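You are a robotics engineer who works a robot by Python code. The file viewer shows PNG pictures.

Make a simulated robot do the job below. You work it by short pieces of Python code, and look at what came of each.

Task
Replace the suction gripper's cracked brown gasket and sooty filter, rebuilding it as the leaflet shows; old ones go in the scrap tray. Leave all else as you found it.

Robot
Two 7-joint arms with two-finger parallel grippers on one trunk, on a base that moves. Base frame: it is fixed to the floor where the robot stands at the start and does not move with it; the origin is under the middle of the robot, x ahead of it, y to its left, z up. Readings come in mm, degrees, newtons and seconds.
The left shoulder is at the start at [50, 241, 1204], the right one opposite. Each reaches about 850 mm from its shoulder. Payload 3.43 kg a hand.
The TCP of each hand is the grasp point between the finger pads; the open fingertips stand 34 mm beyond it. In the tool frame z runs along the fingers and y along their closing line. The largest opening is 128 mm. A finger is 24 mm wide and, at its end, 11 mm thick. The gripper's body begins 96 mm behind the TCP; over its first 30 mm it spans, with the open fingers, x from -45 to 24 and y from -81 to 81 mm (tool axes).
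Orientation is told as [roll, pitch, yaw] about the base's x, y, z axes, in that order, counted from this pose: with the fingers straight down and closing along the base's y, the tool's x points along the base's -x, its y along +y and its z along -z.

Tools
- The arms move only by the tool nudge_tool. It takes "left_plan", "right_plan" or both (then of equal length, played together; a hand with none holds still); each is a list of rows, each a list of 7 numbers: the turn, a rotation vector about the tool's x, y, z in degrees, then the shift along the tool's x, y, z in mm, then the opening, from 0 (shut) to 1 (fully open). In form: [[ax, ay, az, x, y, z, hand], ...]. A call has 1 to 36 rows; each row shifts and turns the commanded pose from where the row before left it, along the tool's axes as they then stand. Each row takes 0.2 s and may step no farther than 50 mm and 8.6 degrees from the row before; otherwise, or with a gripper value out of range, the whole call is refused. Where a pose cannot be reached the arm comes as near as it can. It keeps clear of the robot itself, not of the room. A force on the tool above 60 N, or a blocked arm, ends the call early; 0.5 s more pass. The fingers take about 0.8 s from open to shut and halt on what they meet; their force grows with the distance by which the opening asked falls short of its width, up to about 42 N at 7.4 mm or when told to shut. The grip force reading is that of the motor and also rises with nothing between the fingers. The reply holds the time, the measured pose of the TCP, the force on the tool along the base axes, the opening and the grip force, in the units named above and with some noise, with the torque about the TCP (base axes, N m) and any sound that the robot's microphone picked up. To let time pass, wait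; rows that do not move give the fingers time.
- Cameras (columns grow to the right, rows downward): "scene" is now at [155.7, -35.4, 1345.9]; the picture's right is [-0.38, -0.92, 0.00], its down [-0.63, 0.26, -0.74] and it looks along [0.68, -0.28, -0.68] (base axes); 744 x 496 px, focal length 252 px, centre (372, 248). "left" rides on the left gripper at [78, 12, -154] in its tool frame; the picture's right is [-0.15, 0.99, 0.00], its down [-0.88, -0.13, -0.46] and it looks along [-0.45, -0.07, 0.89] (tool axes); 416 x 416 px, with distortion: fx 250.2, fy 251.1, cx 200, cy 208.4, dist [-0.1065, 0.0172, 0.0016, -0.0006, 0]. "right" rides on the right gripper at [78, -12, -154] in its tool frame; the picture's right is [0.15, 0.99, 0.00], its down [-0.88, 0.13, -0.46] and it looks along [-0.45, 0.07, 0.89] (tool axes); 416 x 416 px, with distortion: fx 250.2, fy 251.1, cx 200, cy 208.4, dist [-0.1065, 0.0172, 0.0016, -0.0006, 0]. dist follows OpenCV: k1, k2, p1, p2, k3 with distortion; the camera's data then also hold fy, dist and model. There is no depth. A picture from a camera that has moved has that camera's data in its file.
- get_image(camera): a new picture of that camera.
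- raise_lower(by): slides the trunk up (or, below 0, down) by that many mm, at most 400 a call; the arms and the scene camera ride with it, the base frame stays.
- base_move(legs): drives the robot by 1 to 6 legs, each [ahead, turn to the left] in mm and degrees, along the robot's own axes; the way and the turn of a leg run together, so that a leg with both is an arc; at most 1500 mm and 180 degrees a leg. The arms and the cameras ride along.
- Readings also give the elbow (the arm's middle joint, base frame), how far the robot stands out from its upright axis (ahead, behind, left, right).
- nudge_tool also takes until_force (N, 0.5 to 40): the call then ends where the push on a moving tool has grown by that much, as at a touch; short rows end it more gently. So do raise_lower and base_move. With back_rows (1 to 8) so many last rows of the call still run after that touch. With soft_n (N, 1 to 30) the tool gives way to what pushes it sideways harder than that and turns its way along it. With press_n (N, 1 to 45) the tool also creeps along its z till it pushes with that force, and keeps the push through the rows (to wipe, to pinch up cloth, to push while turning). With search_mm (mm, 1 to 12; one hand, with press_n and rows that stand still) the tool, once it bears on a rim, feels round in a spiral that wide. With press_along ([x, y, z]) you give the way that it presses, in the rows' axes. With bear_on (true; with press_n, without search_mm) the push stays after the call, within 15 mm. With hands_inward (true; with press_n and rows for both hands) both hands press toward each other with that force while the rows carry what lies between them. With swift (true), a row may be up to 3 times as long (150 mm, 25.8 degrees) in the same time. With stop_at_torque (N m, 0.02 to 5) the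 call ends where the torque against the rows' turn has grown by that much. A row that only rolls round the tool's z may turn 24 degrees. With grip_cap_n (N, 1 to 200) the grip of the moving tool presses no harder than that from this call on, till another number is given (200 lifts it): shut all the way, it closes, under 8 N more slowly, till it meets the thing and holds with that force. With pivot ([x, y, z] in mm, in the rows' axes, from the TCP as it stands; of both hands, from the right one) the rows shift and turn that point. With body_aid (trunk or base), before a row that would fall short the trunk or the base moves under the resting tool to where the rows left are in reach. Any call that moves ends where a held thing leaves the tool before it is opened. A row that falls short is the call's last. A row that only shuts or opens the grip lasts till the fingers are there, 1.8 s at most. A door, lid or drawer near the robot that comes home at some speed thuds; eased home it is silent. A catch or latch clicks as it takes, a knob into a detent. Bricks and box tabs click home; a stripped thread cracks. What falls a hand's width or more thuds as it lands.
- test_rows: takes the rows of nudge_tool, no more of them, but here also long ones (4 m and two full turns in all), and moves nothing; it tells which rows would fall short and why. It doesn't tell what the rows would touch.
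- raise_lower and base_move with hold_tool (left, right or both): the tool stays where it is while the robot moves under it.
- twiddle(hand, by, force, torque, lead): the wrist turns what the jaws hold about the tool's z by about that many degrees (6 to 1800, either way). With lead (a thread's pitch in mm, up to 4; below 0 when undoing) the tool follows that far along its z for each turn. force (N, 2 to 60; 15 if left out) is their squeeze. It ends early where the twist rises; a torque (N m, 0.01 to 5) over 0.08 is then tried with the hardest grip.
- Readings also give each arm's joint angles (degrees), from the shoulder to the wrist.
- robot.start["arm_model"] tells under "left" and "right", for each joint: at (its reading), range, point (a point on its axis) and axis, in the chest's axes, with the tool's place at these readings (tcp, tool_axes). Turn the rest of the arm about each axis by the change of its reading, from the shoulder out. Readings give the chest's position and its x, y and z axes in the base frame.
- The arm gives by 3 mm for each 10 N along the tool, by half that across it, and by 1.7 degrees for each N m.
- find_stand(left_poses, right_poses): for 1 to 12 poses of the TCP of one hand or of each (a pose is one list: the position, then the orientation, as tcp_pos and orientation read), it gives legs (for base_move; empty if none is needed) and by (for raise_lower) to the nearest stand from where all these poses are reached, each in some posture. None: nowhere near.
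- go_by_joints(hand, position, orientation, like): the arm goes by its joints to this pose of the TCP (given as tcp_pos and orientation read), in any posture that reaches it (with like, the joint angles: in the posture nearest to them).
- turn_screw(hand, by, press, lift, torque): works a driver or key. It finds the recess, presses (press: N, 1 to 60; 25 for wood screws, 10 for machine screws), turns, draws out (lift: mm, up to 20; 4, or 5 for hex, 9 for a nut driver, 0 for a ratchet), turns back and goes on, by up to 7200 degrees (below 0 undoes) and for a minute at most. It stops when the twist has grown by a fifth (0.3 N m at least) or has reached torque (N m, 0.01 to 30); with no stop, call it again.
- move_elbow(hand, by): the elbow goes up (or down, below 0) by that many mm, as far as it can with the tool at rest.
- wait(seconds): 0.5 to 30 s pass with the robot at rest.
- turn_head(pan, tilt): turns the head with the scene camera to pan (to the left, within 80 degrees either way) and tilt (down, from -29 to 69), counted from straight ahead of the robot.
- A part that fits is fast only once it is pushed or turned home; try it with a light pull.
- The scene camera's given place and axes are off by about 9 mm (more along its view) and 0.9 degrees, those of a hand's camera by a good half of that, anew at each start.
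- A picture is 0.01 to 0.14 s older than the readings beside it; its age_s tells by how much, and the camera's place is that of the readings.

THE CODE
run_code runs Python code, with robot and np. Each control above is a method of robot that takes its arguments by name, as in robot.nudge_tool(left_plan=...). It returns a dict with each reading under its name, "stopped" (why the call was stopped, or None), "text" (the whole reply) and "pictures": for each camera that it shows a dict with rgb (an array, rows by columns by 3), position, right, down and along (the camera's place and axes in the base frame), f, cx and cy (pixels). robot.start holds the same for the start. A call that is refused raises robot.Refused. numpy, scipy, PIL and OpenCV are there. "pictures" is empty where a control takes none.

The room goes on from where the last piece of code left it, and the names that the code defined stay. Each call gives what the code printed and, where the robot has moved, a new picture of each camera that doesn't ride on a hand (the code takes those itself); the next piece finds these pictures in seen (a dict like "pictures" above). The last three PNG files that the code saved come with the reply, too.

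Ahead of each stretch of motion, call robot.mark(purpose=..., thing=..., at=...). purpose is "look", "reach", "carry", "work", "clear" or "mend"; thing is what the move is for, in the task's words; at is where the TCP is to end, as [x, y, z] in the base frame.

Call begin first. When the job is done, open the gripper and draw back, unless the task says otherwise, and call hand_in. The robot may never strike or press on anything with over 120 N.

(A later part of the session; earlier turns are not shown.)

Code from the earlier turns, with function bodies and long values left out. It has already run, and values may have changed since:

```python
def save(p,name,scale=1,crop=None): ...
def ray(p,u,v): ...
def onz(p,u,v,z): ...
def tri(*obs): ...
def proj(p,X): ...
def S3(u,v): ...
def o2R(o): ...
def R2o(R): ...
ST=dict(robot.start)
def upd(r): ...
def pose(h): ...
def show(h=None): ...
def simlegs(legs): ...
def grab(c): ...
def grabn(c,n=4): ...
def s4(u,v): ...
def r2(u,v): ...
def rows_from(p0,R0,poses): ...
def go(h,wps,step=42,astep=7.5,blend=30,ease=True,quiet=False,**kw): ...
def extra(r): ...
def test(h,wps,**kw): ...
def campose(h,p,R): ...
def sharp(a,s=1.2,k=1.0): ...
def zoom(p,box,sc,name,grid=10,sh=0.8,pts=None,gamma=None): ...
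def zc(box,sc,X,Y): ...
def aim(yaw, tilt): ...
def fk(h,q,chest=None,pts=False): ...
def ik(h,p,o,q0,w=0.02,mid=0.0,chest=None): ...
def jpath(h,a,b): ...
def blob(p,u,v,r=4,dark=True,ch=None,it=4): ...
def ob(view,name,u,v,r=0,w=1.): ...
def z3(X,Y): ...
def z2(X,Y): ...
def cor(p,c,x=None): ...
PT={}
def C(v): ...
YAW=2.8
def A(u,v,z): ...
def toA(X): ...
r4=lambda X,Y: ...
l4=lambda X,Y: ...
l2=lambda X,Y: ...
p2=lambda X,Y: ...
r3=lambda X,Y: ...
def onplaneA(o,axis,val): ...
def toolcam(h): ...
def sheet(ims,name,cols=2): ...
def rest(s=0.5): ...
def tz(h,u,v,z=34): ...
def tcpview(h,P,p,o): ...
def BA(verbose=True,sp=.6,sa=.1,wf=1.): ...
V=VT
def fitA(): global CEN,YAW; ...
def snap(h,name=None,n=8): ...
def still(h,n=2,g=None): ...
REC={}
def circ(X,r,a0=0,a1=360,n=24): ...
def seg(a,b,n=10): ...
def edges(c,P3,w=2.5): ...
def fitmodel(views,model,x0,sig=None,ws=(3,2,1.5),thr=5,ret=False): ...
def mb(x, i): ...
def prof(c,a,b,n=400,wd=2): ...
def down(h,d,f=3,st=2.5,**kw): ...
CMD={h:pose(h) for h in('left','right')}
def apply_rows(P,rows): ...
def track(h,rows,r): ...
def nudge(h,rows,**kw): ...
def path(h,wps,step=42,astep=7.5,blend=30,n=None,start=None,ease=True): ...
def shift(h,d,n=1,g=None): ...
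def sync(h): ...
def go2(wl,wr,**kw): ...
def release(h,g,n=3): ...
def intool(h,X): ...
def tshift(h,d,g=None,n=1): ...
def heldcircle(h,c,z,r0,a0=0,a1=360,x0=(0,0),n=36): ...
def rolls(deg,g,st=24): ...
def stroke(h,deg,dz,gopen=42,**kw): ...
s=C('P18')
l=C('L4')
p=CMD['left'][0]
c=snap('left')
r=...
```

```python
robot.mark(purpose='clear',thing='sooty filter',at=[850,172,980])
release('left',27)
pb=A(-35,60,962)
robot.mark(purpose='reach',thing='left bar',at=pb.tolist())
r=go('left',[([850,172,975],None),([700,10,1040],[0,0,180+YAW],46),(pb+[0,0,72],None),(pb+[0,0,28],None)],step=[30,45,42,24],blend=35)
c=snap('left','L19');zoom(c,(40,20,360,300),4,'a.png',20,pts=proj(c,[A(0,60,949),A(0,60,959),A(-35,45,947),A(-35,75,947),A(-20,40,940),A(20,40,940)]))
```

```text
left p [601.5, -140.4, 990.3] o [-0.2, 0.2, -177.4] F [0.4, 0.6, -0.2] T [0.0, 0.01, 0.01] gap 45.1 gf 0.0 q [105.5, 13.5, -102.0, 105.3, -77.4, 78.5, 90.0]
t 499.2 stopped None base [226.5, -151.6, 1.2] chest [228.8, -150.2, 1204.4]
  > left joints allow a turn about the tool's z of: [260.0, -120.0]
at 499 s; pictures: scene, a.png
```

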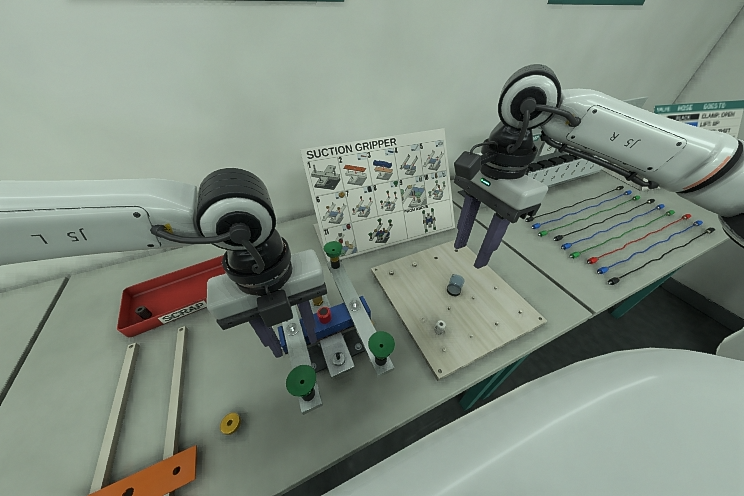

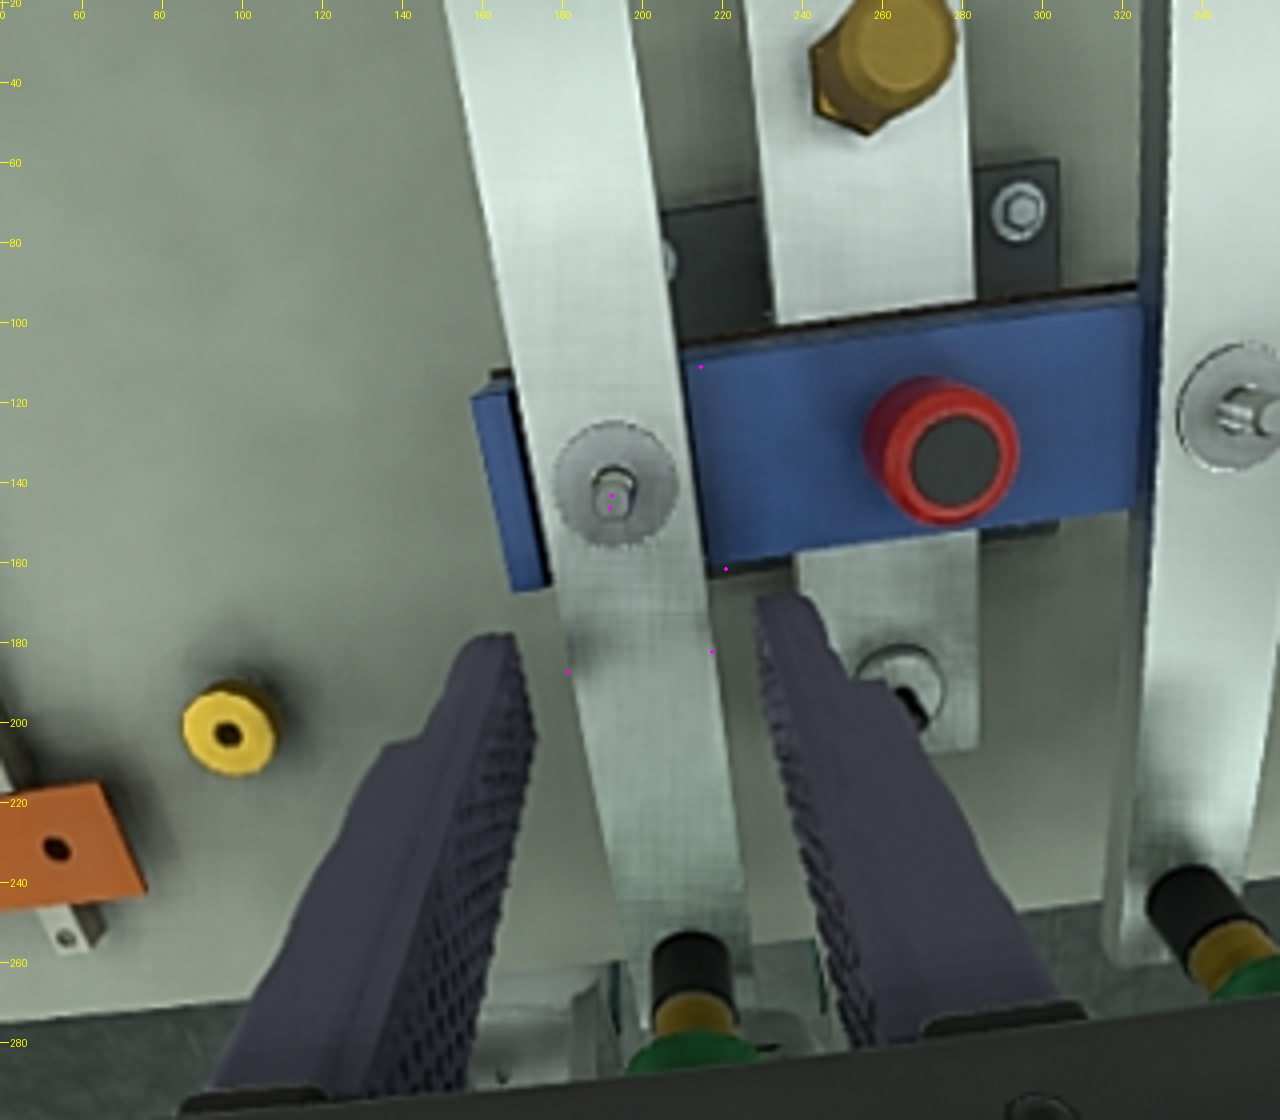

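```python
def snap(h,name=None,n=8):
    P=grabn(h,n)
    if h=='scene': q=P
    else:
        p,R=pose(h);pc,Rc=CMD[h]
        if np.linalg.norm(p-pc)<4 and np.abs(ST[h+'_force']).max()<2.5: p=.35*p+.65*pc
        q=tcpview(h,P,p,R);q['tcp']=(p,R)
    if name: V[name]=(h,q)
    return cor(q,h)
def it(c,X): p,R=c['tcp'];return (R.T@(np.array(X)-p)).round(2)
c=snap('left','L19');b=(40,20)
ob('L19','red',*zc(b,4,954,460),14);ob('L19','sBR',*zc(b,4,1020,211));ob('L19','g1',*zc(b,4,57,849),5);ob('L19','rRn',*zc(b,4,66,937));ob('L19','sil',*zc(b,4,900,35),w=.5)
BA(['red','sBR','sFL','sFR','g1','g2','rRn','oldf'],sp=.8);fitA()
c=C('L19')
x,e,n=fitmodel([c],lambda x,i:[circ(A(x[0],x[1],949),x[2],0,360,36)],[1,60,12]);print('washer',x,e,n,it(c,A(x[0],x[1],949)))
x,e,n=fitmodel([c],lambda x,i:[seg(A(30,x[0]+30*x[2],947),A(100,x[0]+100*x[2],947)),seg(A(-90,x[0]-90*x[2],947),A(-30,x[0]-30*x[2],947)),seg(A(30,x[1]+30*x[2],947),A(100,x[1]+100*x[2],947)),seg(A(-90,x[1]-90*x[2],947),A(-30,x[1]-30*x[2],947))],[45,75,0],sig=[5,5,.02]);print('bar',x,e,n,it(c,A(-34,(x[0]+x[1])/2,947)))
for z in(938,940,942): print(z,[toA(onz(c,*zc(b,4,*q),z)) for q in[(700,358),(1130,306),(715,565),(1125,510)]])
print([toA(onz(c,*zc(b,4,*q),907)) for q in[(490,372),(700,345),(1130,283)]])
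```

```text
scene [  8.77  -0.93 -19.54  -0.58   0.71   0.62] sd [1.33 1.34 1.31 0.14 0.13 0.14]
left [ 0.09  0.52  6.35 -0.19 -0.23 -0.09] sd [0.43 0.5  0.95 0.1  0.09 0.1 ]
right [ 4.77  1.35 -0.63  0.22 -0.21 -0.13] sd [0.38 0.49 0.93 0.1  0.09 0.08]
g1 [519.9  66.7 865.8] [0.5 0.6 1.2]
g2 [517.3 126.6 865.5] [0.6 0.8 1.3]
oldf [ 569.8 -201.2  940.3] [0.4 0.4 1.2]
rRn [481.7  79.8 863.1] [0.6 0.6 1.2]
red [ 637.8 -197.9  964.6] [0.3 0.3 1. ]
sBR [ 677.6 -243.9  858.9] [0.5 0.9 3. ]
sFL [ 596.5 -151.9  857.6] [0.4 0.4 1.1]
sFR [ 601.3 -247.5  859. ] [0.4 0.4 1.1]
cost 43.0 finger [11.3 33.6  1.5] rms 0.11 []
dv {'P0': [0.1, -0.0, 0.0], 'L0': [0.2, 0.2, -0.0], 'R0': [0.0, 0.0, 0.0], 'P2': [0.1, 0.0, -0.1], 'L2': [-0.7, -0.3, -0.2], 'R1': [-0.2, 0.0, 0.1], 'R3': [0.3, -0.2, -0.7], 'R4': [0.1, -0.3, 1.0], 'L4': [0.2, -0.7, 0.1], 'R6': [0.5, -0.2, 0.3], 'R7': [0.0, 0.0, -0.0], 'R8': [-0.1, 0.9, -0.2], 'R9': [0.6, -0.3, -0.2], 'R10': [0.0, -0.0, 0.0], 'R11': [-0.1, 0.9, -0.2], 'R12': [0.0, -0.0, -0.0], 'L13': [-0.7, 0.5, -0.5], 'L14': [-0.0, -0.0, -0.0], 'L15': [-0.0, 0.0, 0.0], 'L16': [-0.6, 0.1, -0.6], 'L17': [-0.4, -0.9, -0.1], 'P18': [-0.0, -0.0, 0.0], 'L19': [0.6, -0.2, 0.5]}
CEN [ 637.3 -197.7    0. ] YAW 2.74 red [  0.4  -0.2 964.6]
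washer [ 0.96 59.84 11.96] 0.12 36 [35.06 -0.15 41.23]
bar [45.3  74.97 -0.  ] 0.11 37 [ 0.09 -0.35 43.11]
938 [array([ 20.4,  40.7, 938. ]), array([ 19.8, -42.1, 938. ]), array([-20.4,  42.7, 938. ]), array([-20.1, -42.6, 938. ])]
940 [array([ 20.6,  40.7, 940. ]), array([ 20. , -41.2, 940. ]), array([-19.8,  42.8, 940. ]), array([-19.5, -41.7, 940. ])]
942 [array([ 20.8,  40.8, 942. ]), array([ 20.2, -40.3, 942. ]), array([-19.2,  42.8, 942. ]), array([-18.9, -40.8, 942. ])]
[array([ 21.5,  86. , 907. ]), array([ 20.2,  39.3, 907. ]), array([ 21.5, -55.8, 907. ])]
at 499 s; pictures: none, as the robot has not moved
```

```python
p=CMD['left'][0]
r=go('left',[(p+[0.3,0.3,-28],None)],step=14)
r=nudge('left',still('left',1,0)+still('left',2,0),grip_cap_n=200);show('left')
REC['barL']=CMD['left'];BL0=snap('left','L20');S0=snap('scene')
robot.mark(purpose='carry',thing='left bar',at=[735,153,893])
r=nudge('left',shift('left',[0,0,7],3)+still('left',3));show('left');extra(r)
BL1=snap('left');S1=snap('scene')
sheet([zoom(BL0,(100,0,300,290),3,None,20),zoom(BL1,(100,0,300,290),3,None,20)],'a.png')
def cupsinhand(c,h='left'):
    return None
print(blob(S0,301.5,381,4),blob(S1,301.5,380,4),blob(S0,381,345,4),blob(S1,381,345,4))
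print(heldcircle('left',BL0,13,12,x0=(35,0)),heldcircle('left',BL1,13,12,x0=(35,0)))
```

```text
left p [600.0, -139.8, 960.9] o [-0.1, 0.2, -177.4] F [0.4, 1.3, -0.3] T [0.0, -0.03, -0.01] gap 45.1 gf 0.1 q [102.8, 13.1, -104.4, 105.4, -80.8, 75.9, 90.8]
t 500.2 stopped None base [226.5, -151.6, 1.2] chest [228.8, -150.2, 1204.4]
  > left joints allow a turn about the tool's z of: [260.0, -80.0]
left p [599.9, -139.7, 960.9] o [-0.1, 0.2, -177.4] F [-0.5, 0.7, 0.4] T [0.01, 0.0, 0.03] gap 29.4 gf 42.2 q [102.8, 13.1, -104.4, 105.5, -80.8, 75.9, 90.8]
t 501.4 stopped None base [226.5, -151.6, 1.2] chest [228.8, -150.1, 1204.4]
left p [600.3, -139.6, 968.3] o [-0.2, -0.1, -177.5] F [-0.1, 0.4, -4.3] T [-0.03, 0.11, -0.03] gap 29.4 gf 41.8 q [103.3, 13.3, -103.8, 105.4, -79.9, 76.6, 90.5]
t 502.7 stopped None base [226.5, -151.6, 1.2] chest [229.0, -150.2, 1204.4]
  > left joints allow a turn about the tool's z of: [260.0, -80.0]
(np.float64(301.67), np.float64(381.41)) (np.float64(300.49), np.float64(379.43)) (np.float64(380.99), np.float64(345.19)) (np.float64(381.04), np.float64(345.26))
(array([34.83, -0.08, 11.99]), 0.11, 36) (array([34.84, -0.09, 11.99]), 0.2, 36)
at 503 s; pictures: scene, a.png
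```

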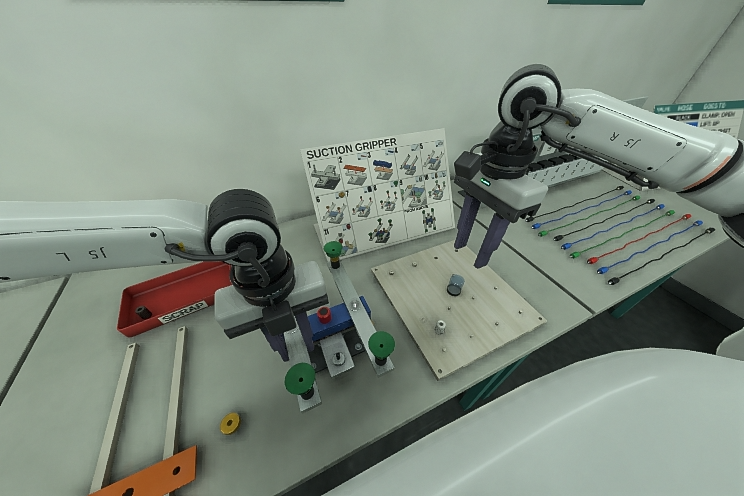

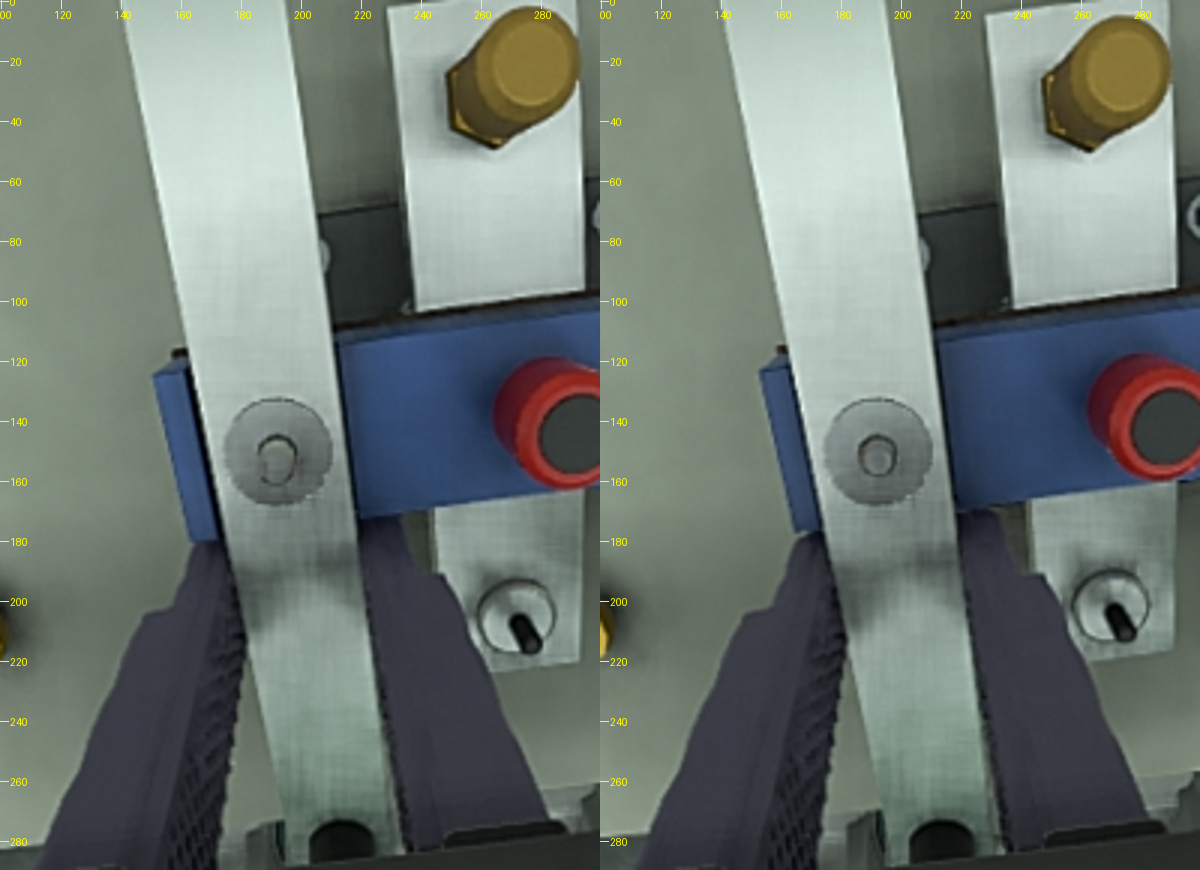

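```python
r=nudge('left',shift('left',[0,0,27],8),until_force=8);show('left');extra(r)
BL2=snap('left')
def spacer(c): return blob(c,213,279,7)
print(heldcircle('left',BL2,13,12,x0=(35,0)),spacer(BL0),spacer(BL1),spacer(BL2))
sheet([zoom(BL2,(100,0,300,290),3,None,20),zoom(BL2,(165,122,220,177),10,None)],'a.png')
```

```text
left p [599.6, -138.8, 995.0] o [-0.2, -0.1, -177.5] F [1.1, -0.1, -3.2] T [0.0, 0.11, 0.0] gap 29.4 gf 42.4 q [105.7, 13.8, -101.2, 105.2, -76.9, 79.2, 89.8]
t 504.7 stopped None base [226.5, -151.6, 1.2] chest [229.0, -150.2, 1204.4]
  > left joints allow a turn about the tool's z of: [260.0, -120.0]
(array([34.83, -0.07, 11.98]), 0.15, 36) (np.float64(213.71), np.float64(275.91)) (np.float64(213.74), np.float64(275.58)) (np.float64(213.33), np.float64(275.67))
at 505 s; pictures: scene, a.png
```

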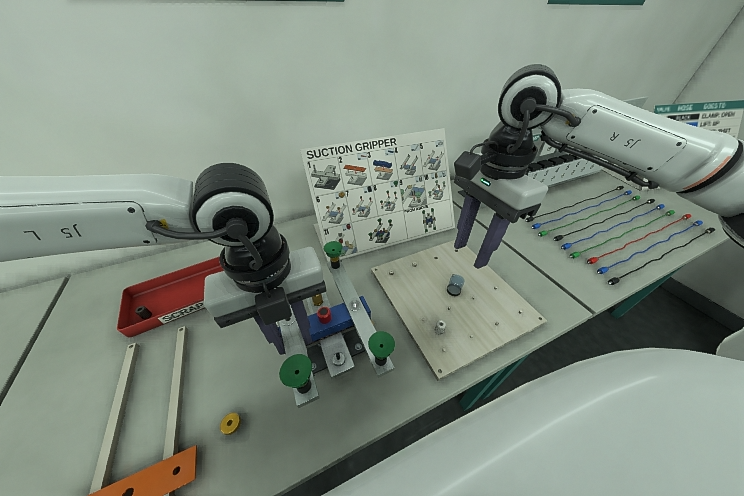

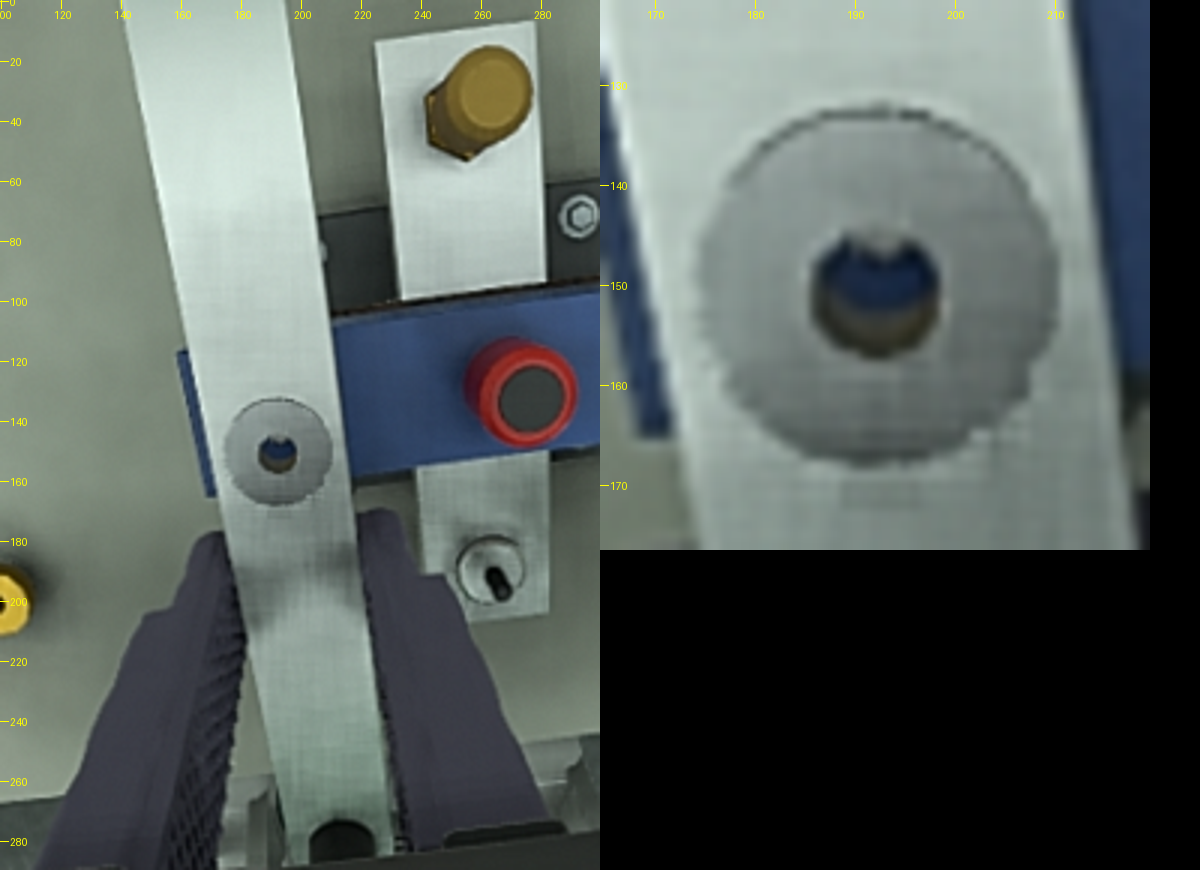

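```python
p=CMD['left'][0]
r=go('left',[(p+[3,60,12],None),([733,153,960],[0,0,90+YAW]),([733,153,903],None)],step=[22,30,20],astep=7,blend=25)
c=snap('left','L21');print(heldcircle('left',c,13,12,x0=(35,0)),spacer(c))
zoom(c,(0,0,416,300),3,'a.png',20)
```

```text
left p [731.3, 151.9, 901.3] o [-0.4, -0.1, 93.0] F [-0.4, -1.1, -3.0] T [0.08, -0.02, 0.01] gap 29.4 gf 42.0 q [92.9, 47.8, -106.4, 87.7, -87.8, 75.6, -49.0]
t 509.1 stopped None base [226.5, -151.6, 1.2] chest [228.4, -150.5, 1206.2]
  > left joints allow a turn about the tool's z of: [120.0, -220.0]
(array([34.63, -0.08, 12.16]), 0.16, 35) (np.float64(211.38), np.float64(276.6))
at 509 s; pictures: scene, a.png
```

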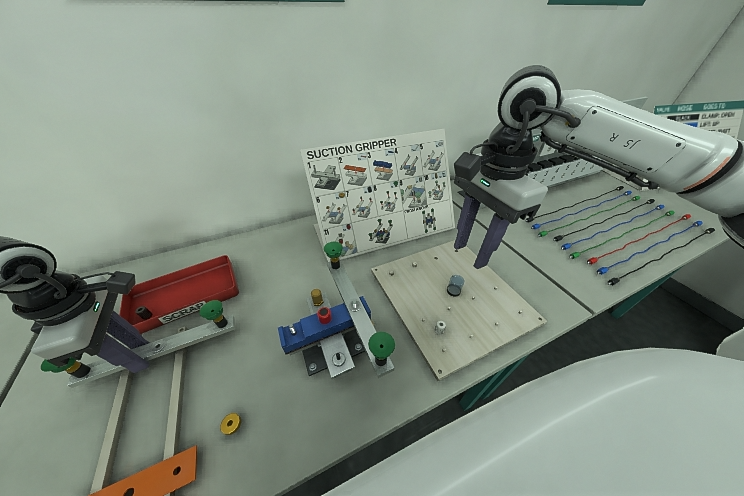

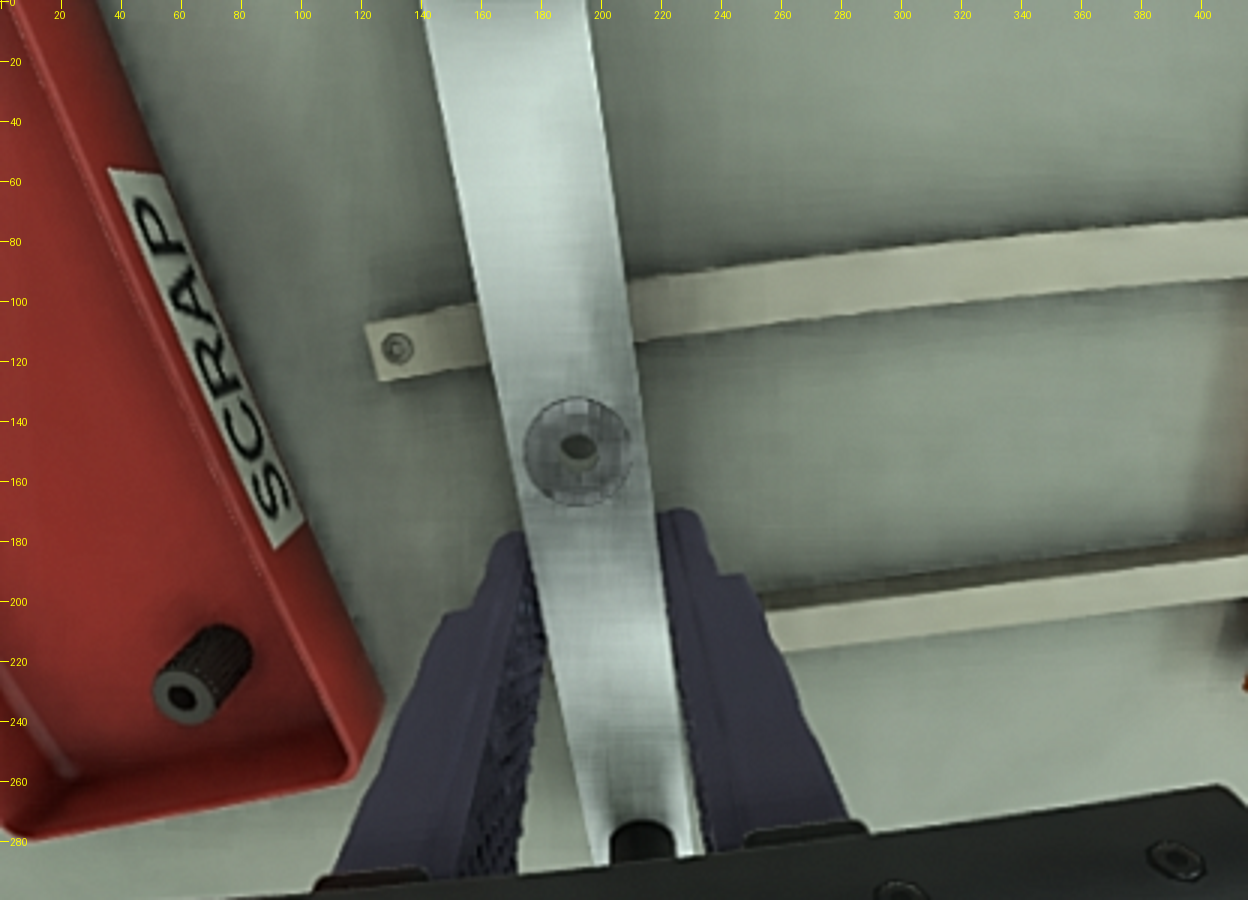

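```python
print([onz(c,*z3(*q),863.3).round(1) for q in[(800,610),(800,650),(700,277),(700,335),(397,348)]])
r=down('left',18,4,2)
c=snap('left');print(heldcircle('left',c,13,12,x0=(35,0)),CMD['left'][0])
```

```text
[array([678.2, 172.5, 863.3]), array([677.9, 185.2, 863.3]), array([702.6,  84.7, 863.3]), array([703.2,  97.7, 863.3]), array([775.5,  93.6, 863.3])]
left p [732.4, 152.1, 889.4] o [-0.1, 0.1, 92.6] F [0.0, -0.3, -1.9] T [0.01, 0.02, 0.0] gap 29.4 gf 42.0 q [91.4, 47.5, -106.5, 86.6, -88.1, 74.5, -50.1]
t 511.4 stopped stopped in row 9 (left hand): the force on the tool changed by as much as was asked; the commanded pose now lies on the row's line, as far along as the tool got base [226.5, -151.6, 1.2] chest [228.3, -150.5, 1206.1]
(array([34.68, -0.12, 12.17]), 0.16, 35) [733.  153.  889.4]
at 511 s; pictures: scene
```

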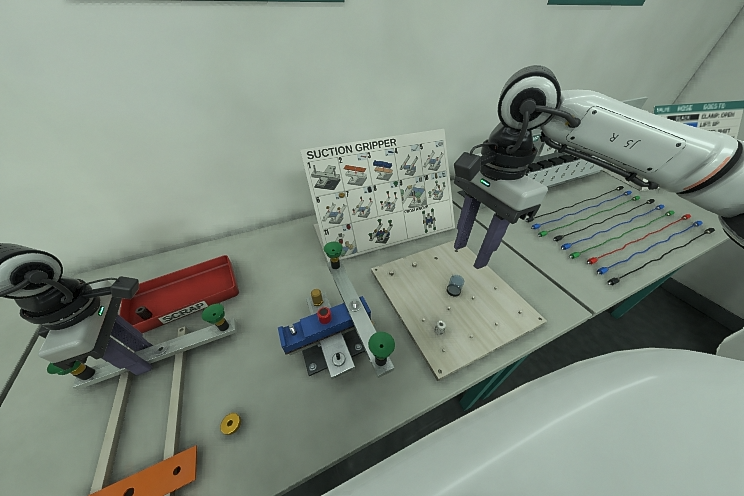

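```python
robot.mark(purpose='clear',thing='left bar',at=[730,150,975])
nudge('left',shift('left',[0,0,-0.5],1)+still('left',1,45));REC['barL_park']=CMD['left']
pb=A(-34.6,-60,962)
robot.mark(purpose='reach',thing='right bar',at=pb.tolist())
r=go('left',[([733,153,985],None),([620,-150,1030],[0,0,180+YAW]),(pb+[0,0,64],None),(pb+[0,0,26],None)],step=[30,46,40,22],blend=35)
c=snap('left','L22');zoom(c,(0,20,360,300),3,'a.png',20,pts=proj(c,[A(0,-60,949),A(0,-60,959),A(0,60,959)]))
def barmeas(c,v0):
    x,e,n=fitmodel([c],lambda x,i:[circ(A(x[0],x[1],949),x[2],0,360,36)],[0,v0,12]);print('washer',x,e,n,it(c,A(x[0],x[1],949)))
    x,e,n=fitmodel([c],lambda x,i:[seg(A(30,x[0]+30*x[2],947),A(100,x[0]+100*x[2],947)),seg(A(-90,x[0]-90*x[2],947),A(-30,x[0]-30*x[2],947)),seg(A(30,x[1]+30*x[2],947),A(100,x[1]+100*x[2],947)),seg(A(-90,x[1]-90*x[2],947),A(-30,x[1]-30*x[2],947))],[v0-15,v0+15,0],sig=[5,5,.02]);print('bar',x,e,n,it(c,A(-34,(x[0]+x[1])/2,947)))
barmeas(c,-60)
```

```text
left p [606.7, -259.3, 988.9] o [-0.1, -0.2, -177.1] F [0.5, -0.5, 0.1] T [0.02, 0.0, 0.0] gap 45.4 gf 0.1 q [104.2, -8.5, -101.3, 82.1, -73.8, 79.0, 89.1]
t 516.8 stopped None base [226.5, -151.6, 1.2] chest [228.1, -150.7, 1206.7]
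  > left joints allow a turn about the tool's z of: [260.0, -90.0]
washer [ -0.64 -59.73  11.85] 0.2 36 [33.73 -0.13 39.2 ]
bar [-74.04 -44.49   0.  ] 0.11 36 [ 0.37 -0.68 41.32]
at 517 s; pictures: scene, a.png
```

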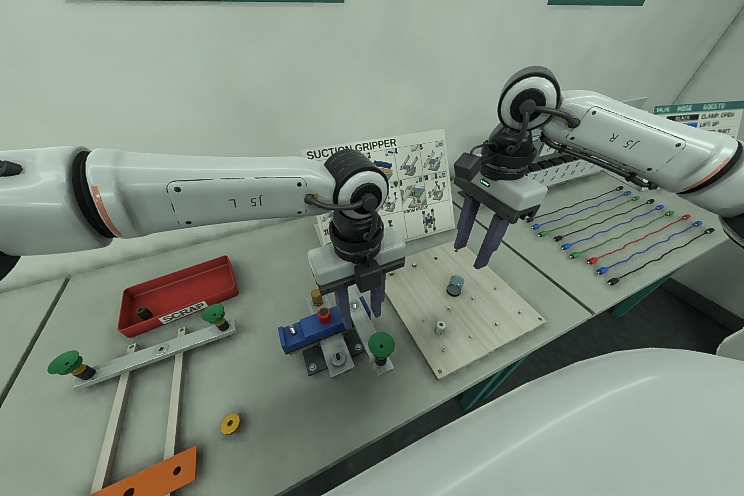

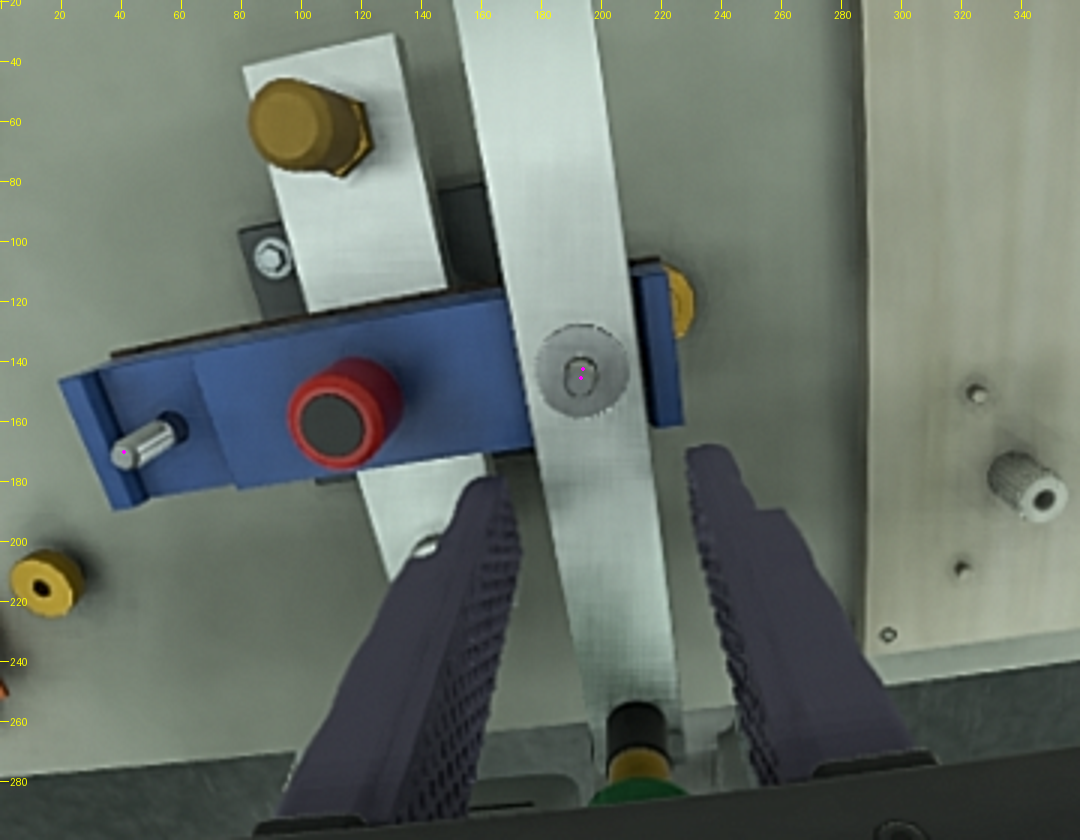

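```python
p,R=CMD['left']
r=go('left',[(p+R@[-0.4,-0.6,26],None)],step=14)
r=nudge('left',still('left',1,0)+still('left',1,0));show('left')
REC['barR']=CMD['left'];BR0=snap('left','L23')
robot.mark(purpose='carry',thing='right bar',at=[663,150,889])
r=nudge('left',shift('left',[0,0,34],11),until_force=12);show('left');extra(r)
BR1=snap('left')
print(heldcircle('left',BR0,13,12,x0=(35,0)),heldcircle('left',BR1,13,12,x0=(35,0)))
sheet([zoom(BR0,(165,122,220,177),10,None),zoom(BR1,(165,122,220,177),10,None),zoom(BR0,(110,90,300,290),3,None,20),zoom(BR1,(110,90,300,290),3,None,20)],'a.png')
```

```text
left p [605.9, -257.6, 961.0] o [-0.1, -0.2, -177.1] F [-0.5, 0.2, 0.4] T [-0.01, -0.06, 0.02] gap 45.4 gf 0.1 q [101.8, -8.7, -103.7, 82.8, -76.0, 76.4, 89.8]
t 517.6 stopped None base [226.5, -151.6, 1.2] chest [228.8, -150.6, 1206.4]
  > left joints allow a turn about the tool's z of: [260.0, -80.0]
left p [606.4, -257.8, 961.4] o [0.0, -0.1, -177.2] F [-0.9, -1.0, 0.4] T [0.02, -0.04, -0.03] gap 29.3 gf 41.9 q [101.8, -8.7, -103.7, 82.9, -76.0, 76.4, 89.8]
t 518.6 stopped None base [226.5, -151.6, 1.2] chest [228.7, -150.9, 1206.3]
left p [606.2, -259.5, 996.1] o [-0.2, 0.1, -177.1] F [-0.3, -0.6, -3.1] T [-0.03, 0.07, 0.0] gap 29.3 gf 41.8 q [104.9, -8.6, -100.7, 82.4, -73.5, 79.7, 89.5]
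t 521.3 stopped None base [226.5, -151.6, 1.2] chest [229.0, -150.8, 1206.3]
  > left joints allow a turn about the tool's z of: [260.0, -90.0]
(array([34.41,  0.36, 11.95]), 0.11, 36) (array([34.45,  0.37, 11.92]), 0.12, 36)
at 521 s; pictures: scene, a.png
```

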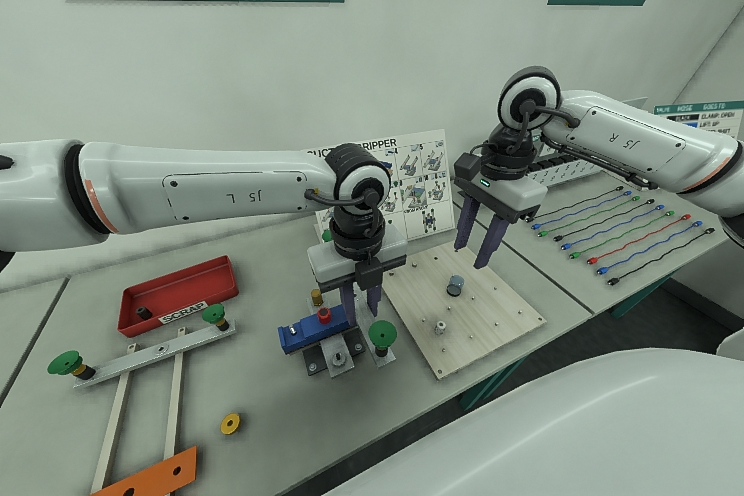

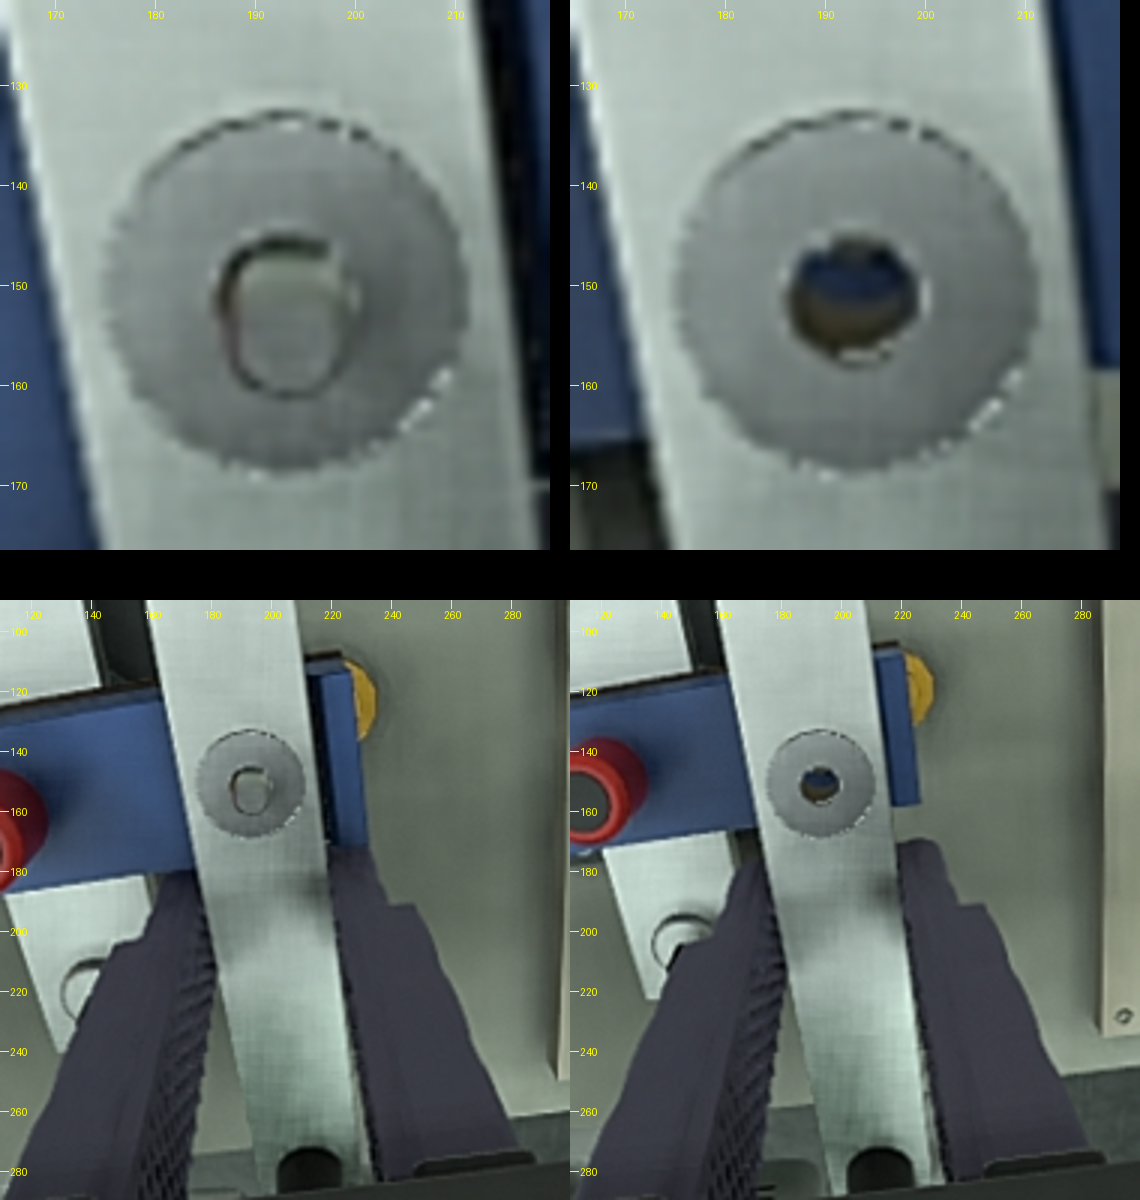

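```python
p=CMD['left'][0]
r=go('left',[(p+[0,8,24],None),([612,-110,1018],None),([663,149.6,990],[0,0,90+YAW]),([663,149.6,900],None)],step=[16,30,30,22],astep=7,blend=22)
if not r['stopped']: r=down('left',16,4,2)
c=snap('left','L24');print(heldcircle('left',c,13,12,x0=(35,0)),CMD['left'][0])
zoom(c,(0,0,416,300),3,'a.png',20)
```

```text
left p [664.1, 148.7, 898.8] o [0.0, -0.3, 92.8] F [-0.1, -0.2, -2.9] T [0.1, -0.01, -0.03] gap 29.3 gf 41.6 q [94.9, 56.8, -109.1, 105.4, -91.6, 75.0, -40.3]
t 526.7 stopped None base [226.5, -151.6, 1.2] chest [229.2, -149.6, 1204.1]
  > left joints allow a turn about the tool's z of: [130.0, -210.0]
left p [663.6, 148.7, 891.4] o [0.0, -0.3, 93.0] F [0.2, 0.1, -2.9] T [0.01, 0.04, -0.02] gap 29.3 gf 42.1 q [93.8, 56.7, -109.3, 105.0, -92.3, 74.0, -40.3]
t 528.6 stopped stopped in row 7 (left hand): the force on the tool changed by as much as was asked; the commanded pose now lies on the row's line, as far along as the tool got base [226.5, -151.6, 1.2] chest [229.1, -149.7, 1204.0]
(array([34.17,  0.25, 12.13]), 0.19, 36) [663.  149.6 891.4]
at 529 s; pictures: scene, a.png
```

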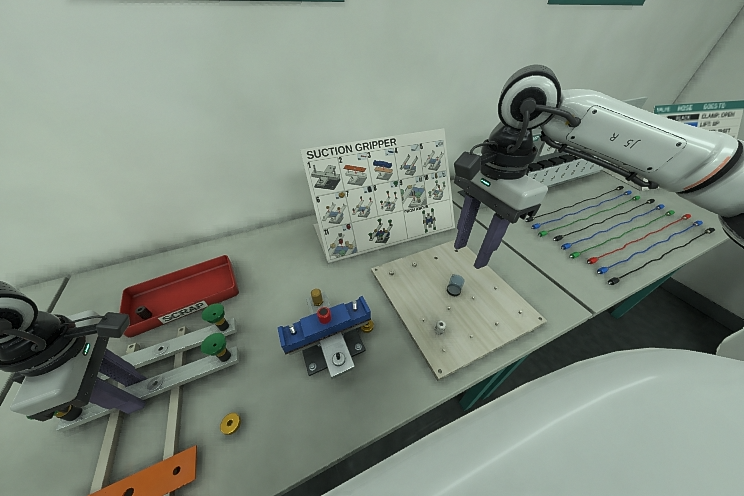

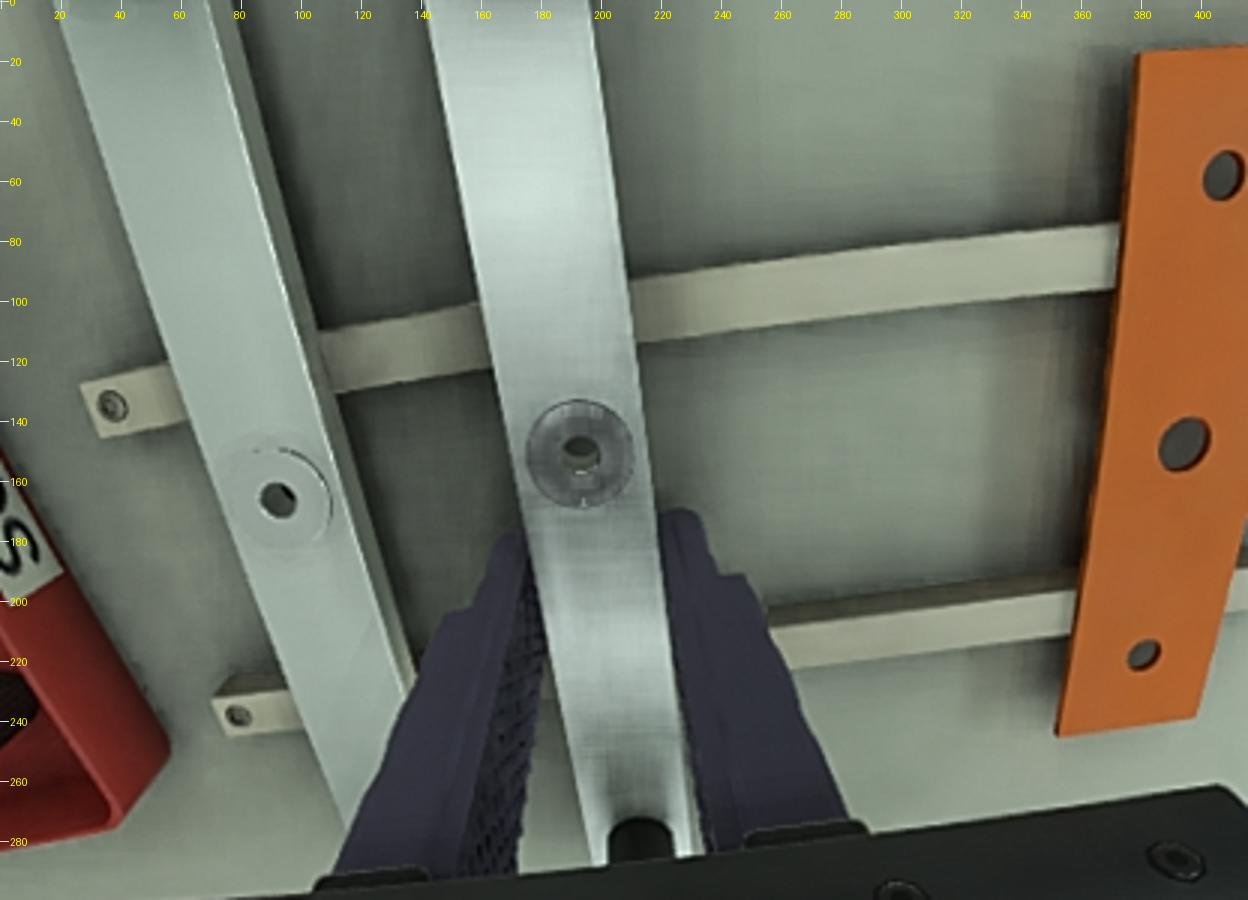

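```python
ob('L24','g1',*z3(1224,175),11);ob('L24','g2',*z3(1184,444),12);ob('L24','g3',*z3(1144,654),8);ob('L24','rRf',*z3(112,405));ob('L24','rLf',*z3(238,715));ob('L21','rRf',*z3(397,348))
robot.mark(purpose='clear',thing='right bar',at=[660,145,975])
nudge('left',shift('left',[0,0,-1.3],1)+still('left',1,45));REC['barR_park']=CMD['left'];show('left')
pb=A(0,0,952)
robot.mark(purpose='reach',thing='blue block',at=pb.tolist())
r=go('left',[([663,149.6,1000],None),([645,-60,1035],None,52),(pb+[0,0,78],None),(pb+[0,0,36],None)],step=[30,46,40,22],blend=35)
c=snap('left','L25');zoom(c,(60,20,340,300),4,'a.png',20,pts=proj(c,[A(0,0,964.6),A(0,-60,959),A(0,60,959)]))
```

```text
left p [664.3, 149.7, 890.6] o [0.0, -0.2, 93.0] F [-0.7, 0.4, 0.6] T [0.02, 0.02, -0.02] gap 45.6 gf 0.1 q [93.7, 56.6, -109.2, 104.8, -92.3, 73.9, -40.5]
t 529.3 stopped None base [226.5, -151.6, 1.2] chest [229.1, -149.8, 1204.1]
left p [637.5, -196.9, 986.6] o [0.0, -0.2, 92.6] F [-0.5, 0.4, -0.9] T [-0.01, 0.0, -0.04] gap 52.4 gf 0.1 q [101.8, 2.5, -99.8, 88.0, -77.7, 81.5, -5.5]
t 532.7 stopped None base [226.5, -151.6, 1.2] chest [228.6, -151.0, 1204.4]
  > left joints allow a turn about the tool's z of: [160.0, -190.0]
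at 533 s; pictures: scene, a.png
```

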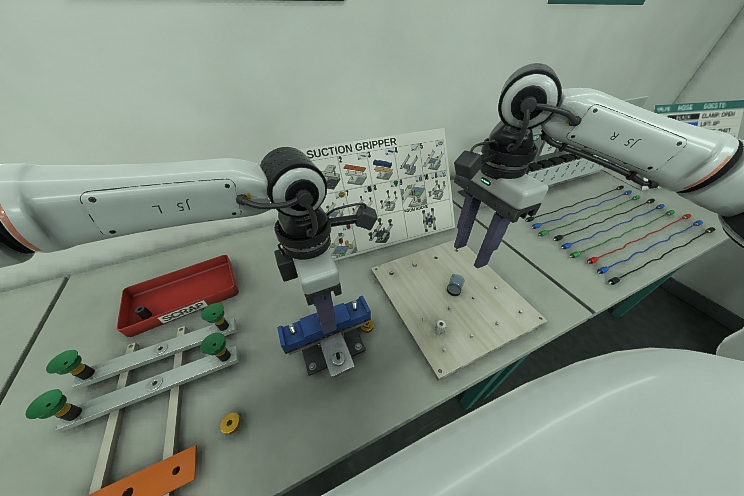

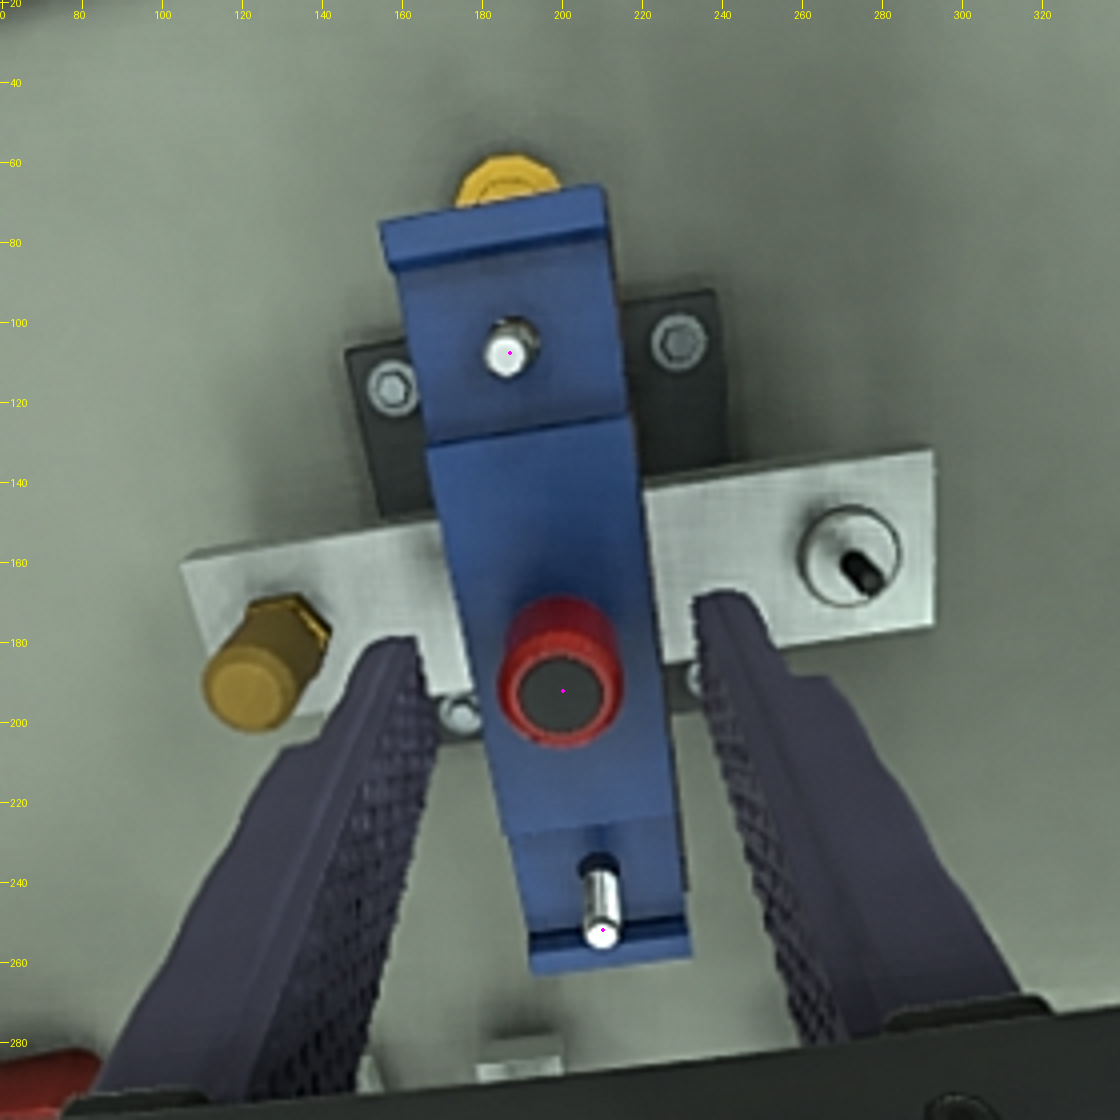

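```python
b=(60,20)
for n,q in[('stR',(506,355)),('stL',(602,933)),('sBR',(393,388)),('sFR',(680,342)),('sil',(248,688)),('boss',(852,557)),('spig',(868,581))]: ob('L25',n,*zc(b,4,*q))
ob('L25','red',*zc(b,4,560,693),13)
ob('R12','stR',*zc((140,130),8,459,515));ob('R12','sFR',*zc((140,130),8,215,115));ob('R12','sBR',*zc((140,130),8,740,194))
ob('L22','stL',*zc((0,20),3,124,456));ob('L22','red',*zc((0,20),3,332,424),13);ob('L22','sil',*zc((0,20),3,291,125));ob('L22','filt',*zc((0,20),3,1044,499),4);ob('L22','bFL',*zc((0,20),3,888,634),4)
ob('L19','stL',*zc((40,20),4,612,500))
print('red in tool',it(c,onz(c,*blob(c,*zc(b,4,560,693),13),964.6)),'studs',it(c,onz(c,*zc(b,4,506,355),960)),it(c,onz(c,*zc(b,4,602,933),960)))
p,R=CMD['left']
r=go('left',[(p+R@[-0.3,-0.4,36],None)],step=16)
r=nudge('left',still('left',1,0)+still('left',1,0));show('left')
REC['man']=CMD['left'];M0=snap('left','L26')
robot.mark(purpose='carry',thing='blue block',at=[590,129,908])
r=nudge('left',shift('left',[0,0,12],4),until_force=15);show('left');extra(r)
M1=snap('left');s=snap('scene')
sheet([zoom(M0,(120,30,290,290),3,None,20),zoom(M1,(120,30,290,290),3,None,20)],'a.png');zoom(s,(265,275,385,385),8,'b.png')
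```

```text
red in tool [ 1.46 -0.12 22.91] studs [60.28 -0.65 27.3 ] [-59.73  -0.07  27.72]
left p [637.7, -197.6, 952.0] o [0.0, -0.2, 92.6] F [0.8, 0.4, -0.7] T [-0.02, -0.02, 0.01] gap 52.4 gf 0.0 q [98.5, 2.1, -102.5, 88.0, -80.8, 78.4, -5.0]
t 533.8 stopped None base [226.5, -151.6, 1.2] chest [228.5, -151.0, 1204.4]
  > left joints allow a turn about the tool's z of: [160.0, -180.0]
left p [637.5, -197.5, 951.6] o [0.0, -0.2, 92.6] F [0.5, -0.8, 0.6] T [-0.05, -0.05, 0.0] gap 40.1 gf 41.7 q [98.5, 2.1, -102.5, 88.0, -80.9, 78.3, -4.9]
t 534.8 stopped None base [226.5, -151.6, 1.2] chest [228.5, -151.0, 1204.4]
left p [638.0, -197.9, 963.9] o [0.1, -0.2, 92.6] F [0.7, 0.0, -2.5] T [0.01, 0.01, 0.01] gap 40.1 gf 42.0 q [99.6, 2.3, -101.5, 88.0, -79.8, 79.5, -5.2]
t 535.9 stopped None base [226.5, -151.6, 1.2] chest [228.7, -151.0, 1204.4]
  > left joints allow a turn about the tool's z of: [160.0, -180.0]
at 536 s; pictures: scene, a.png, b.png
```

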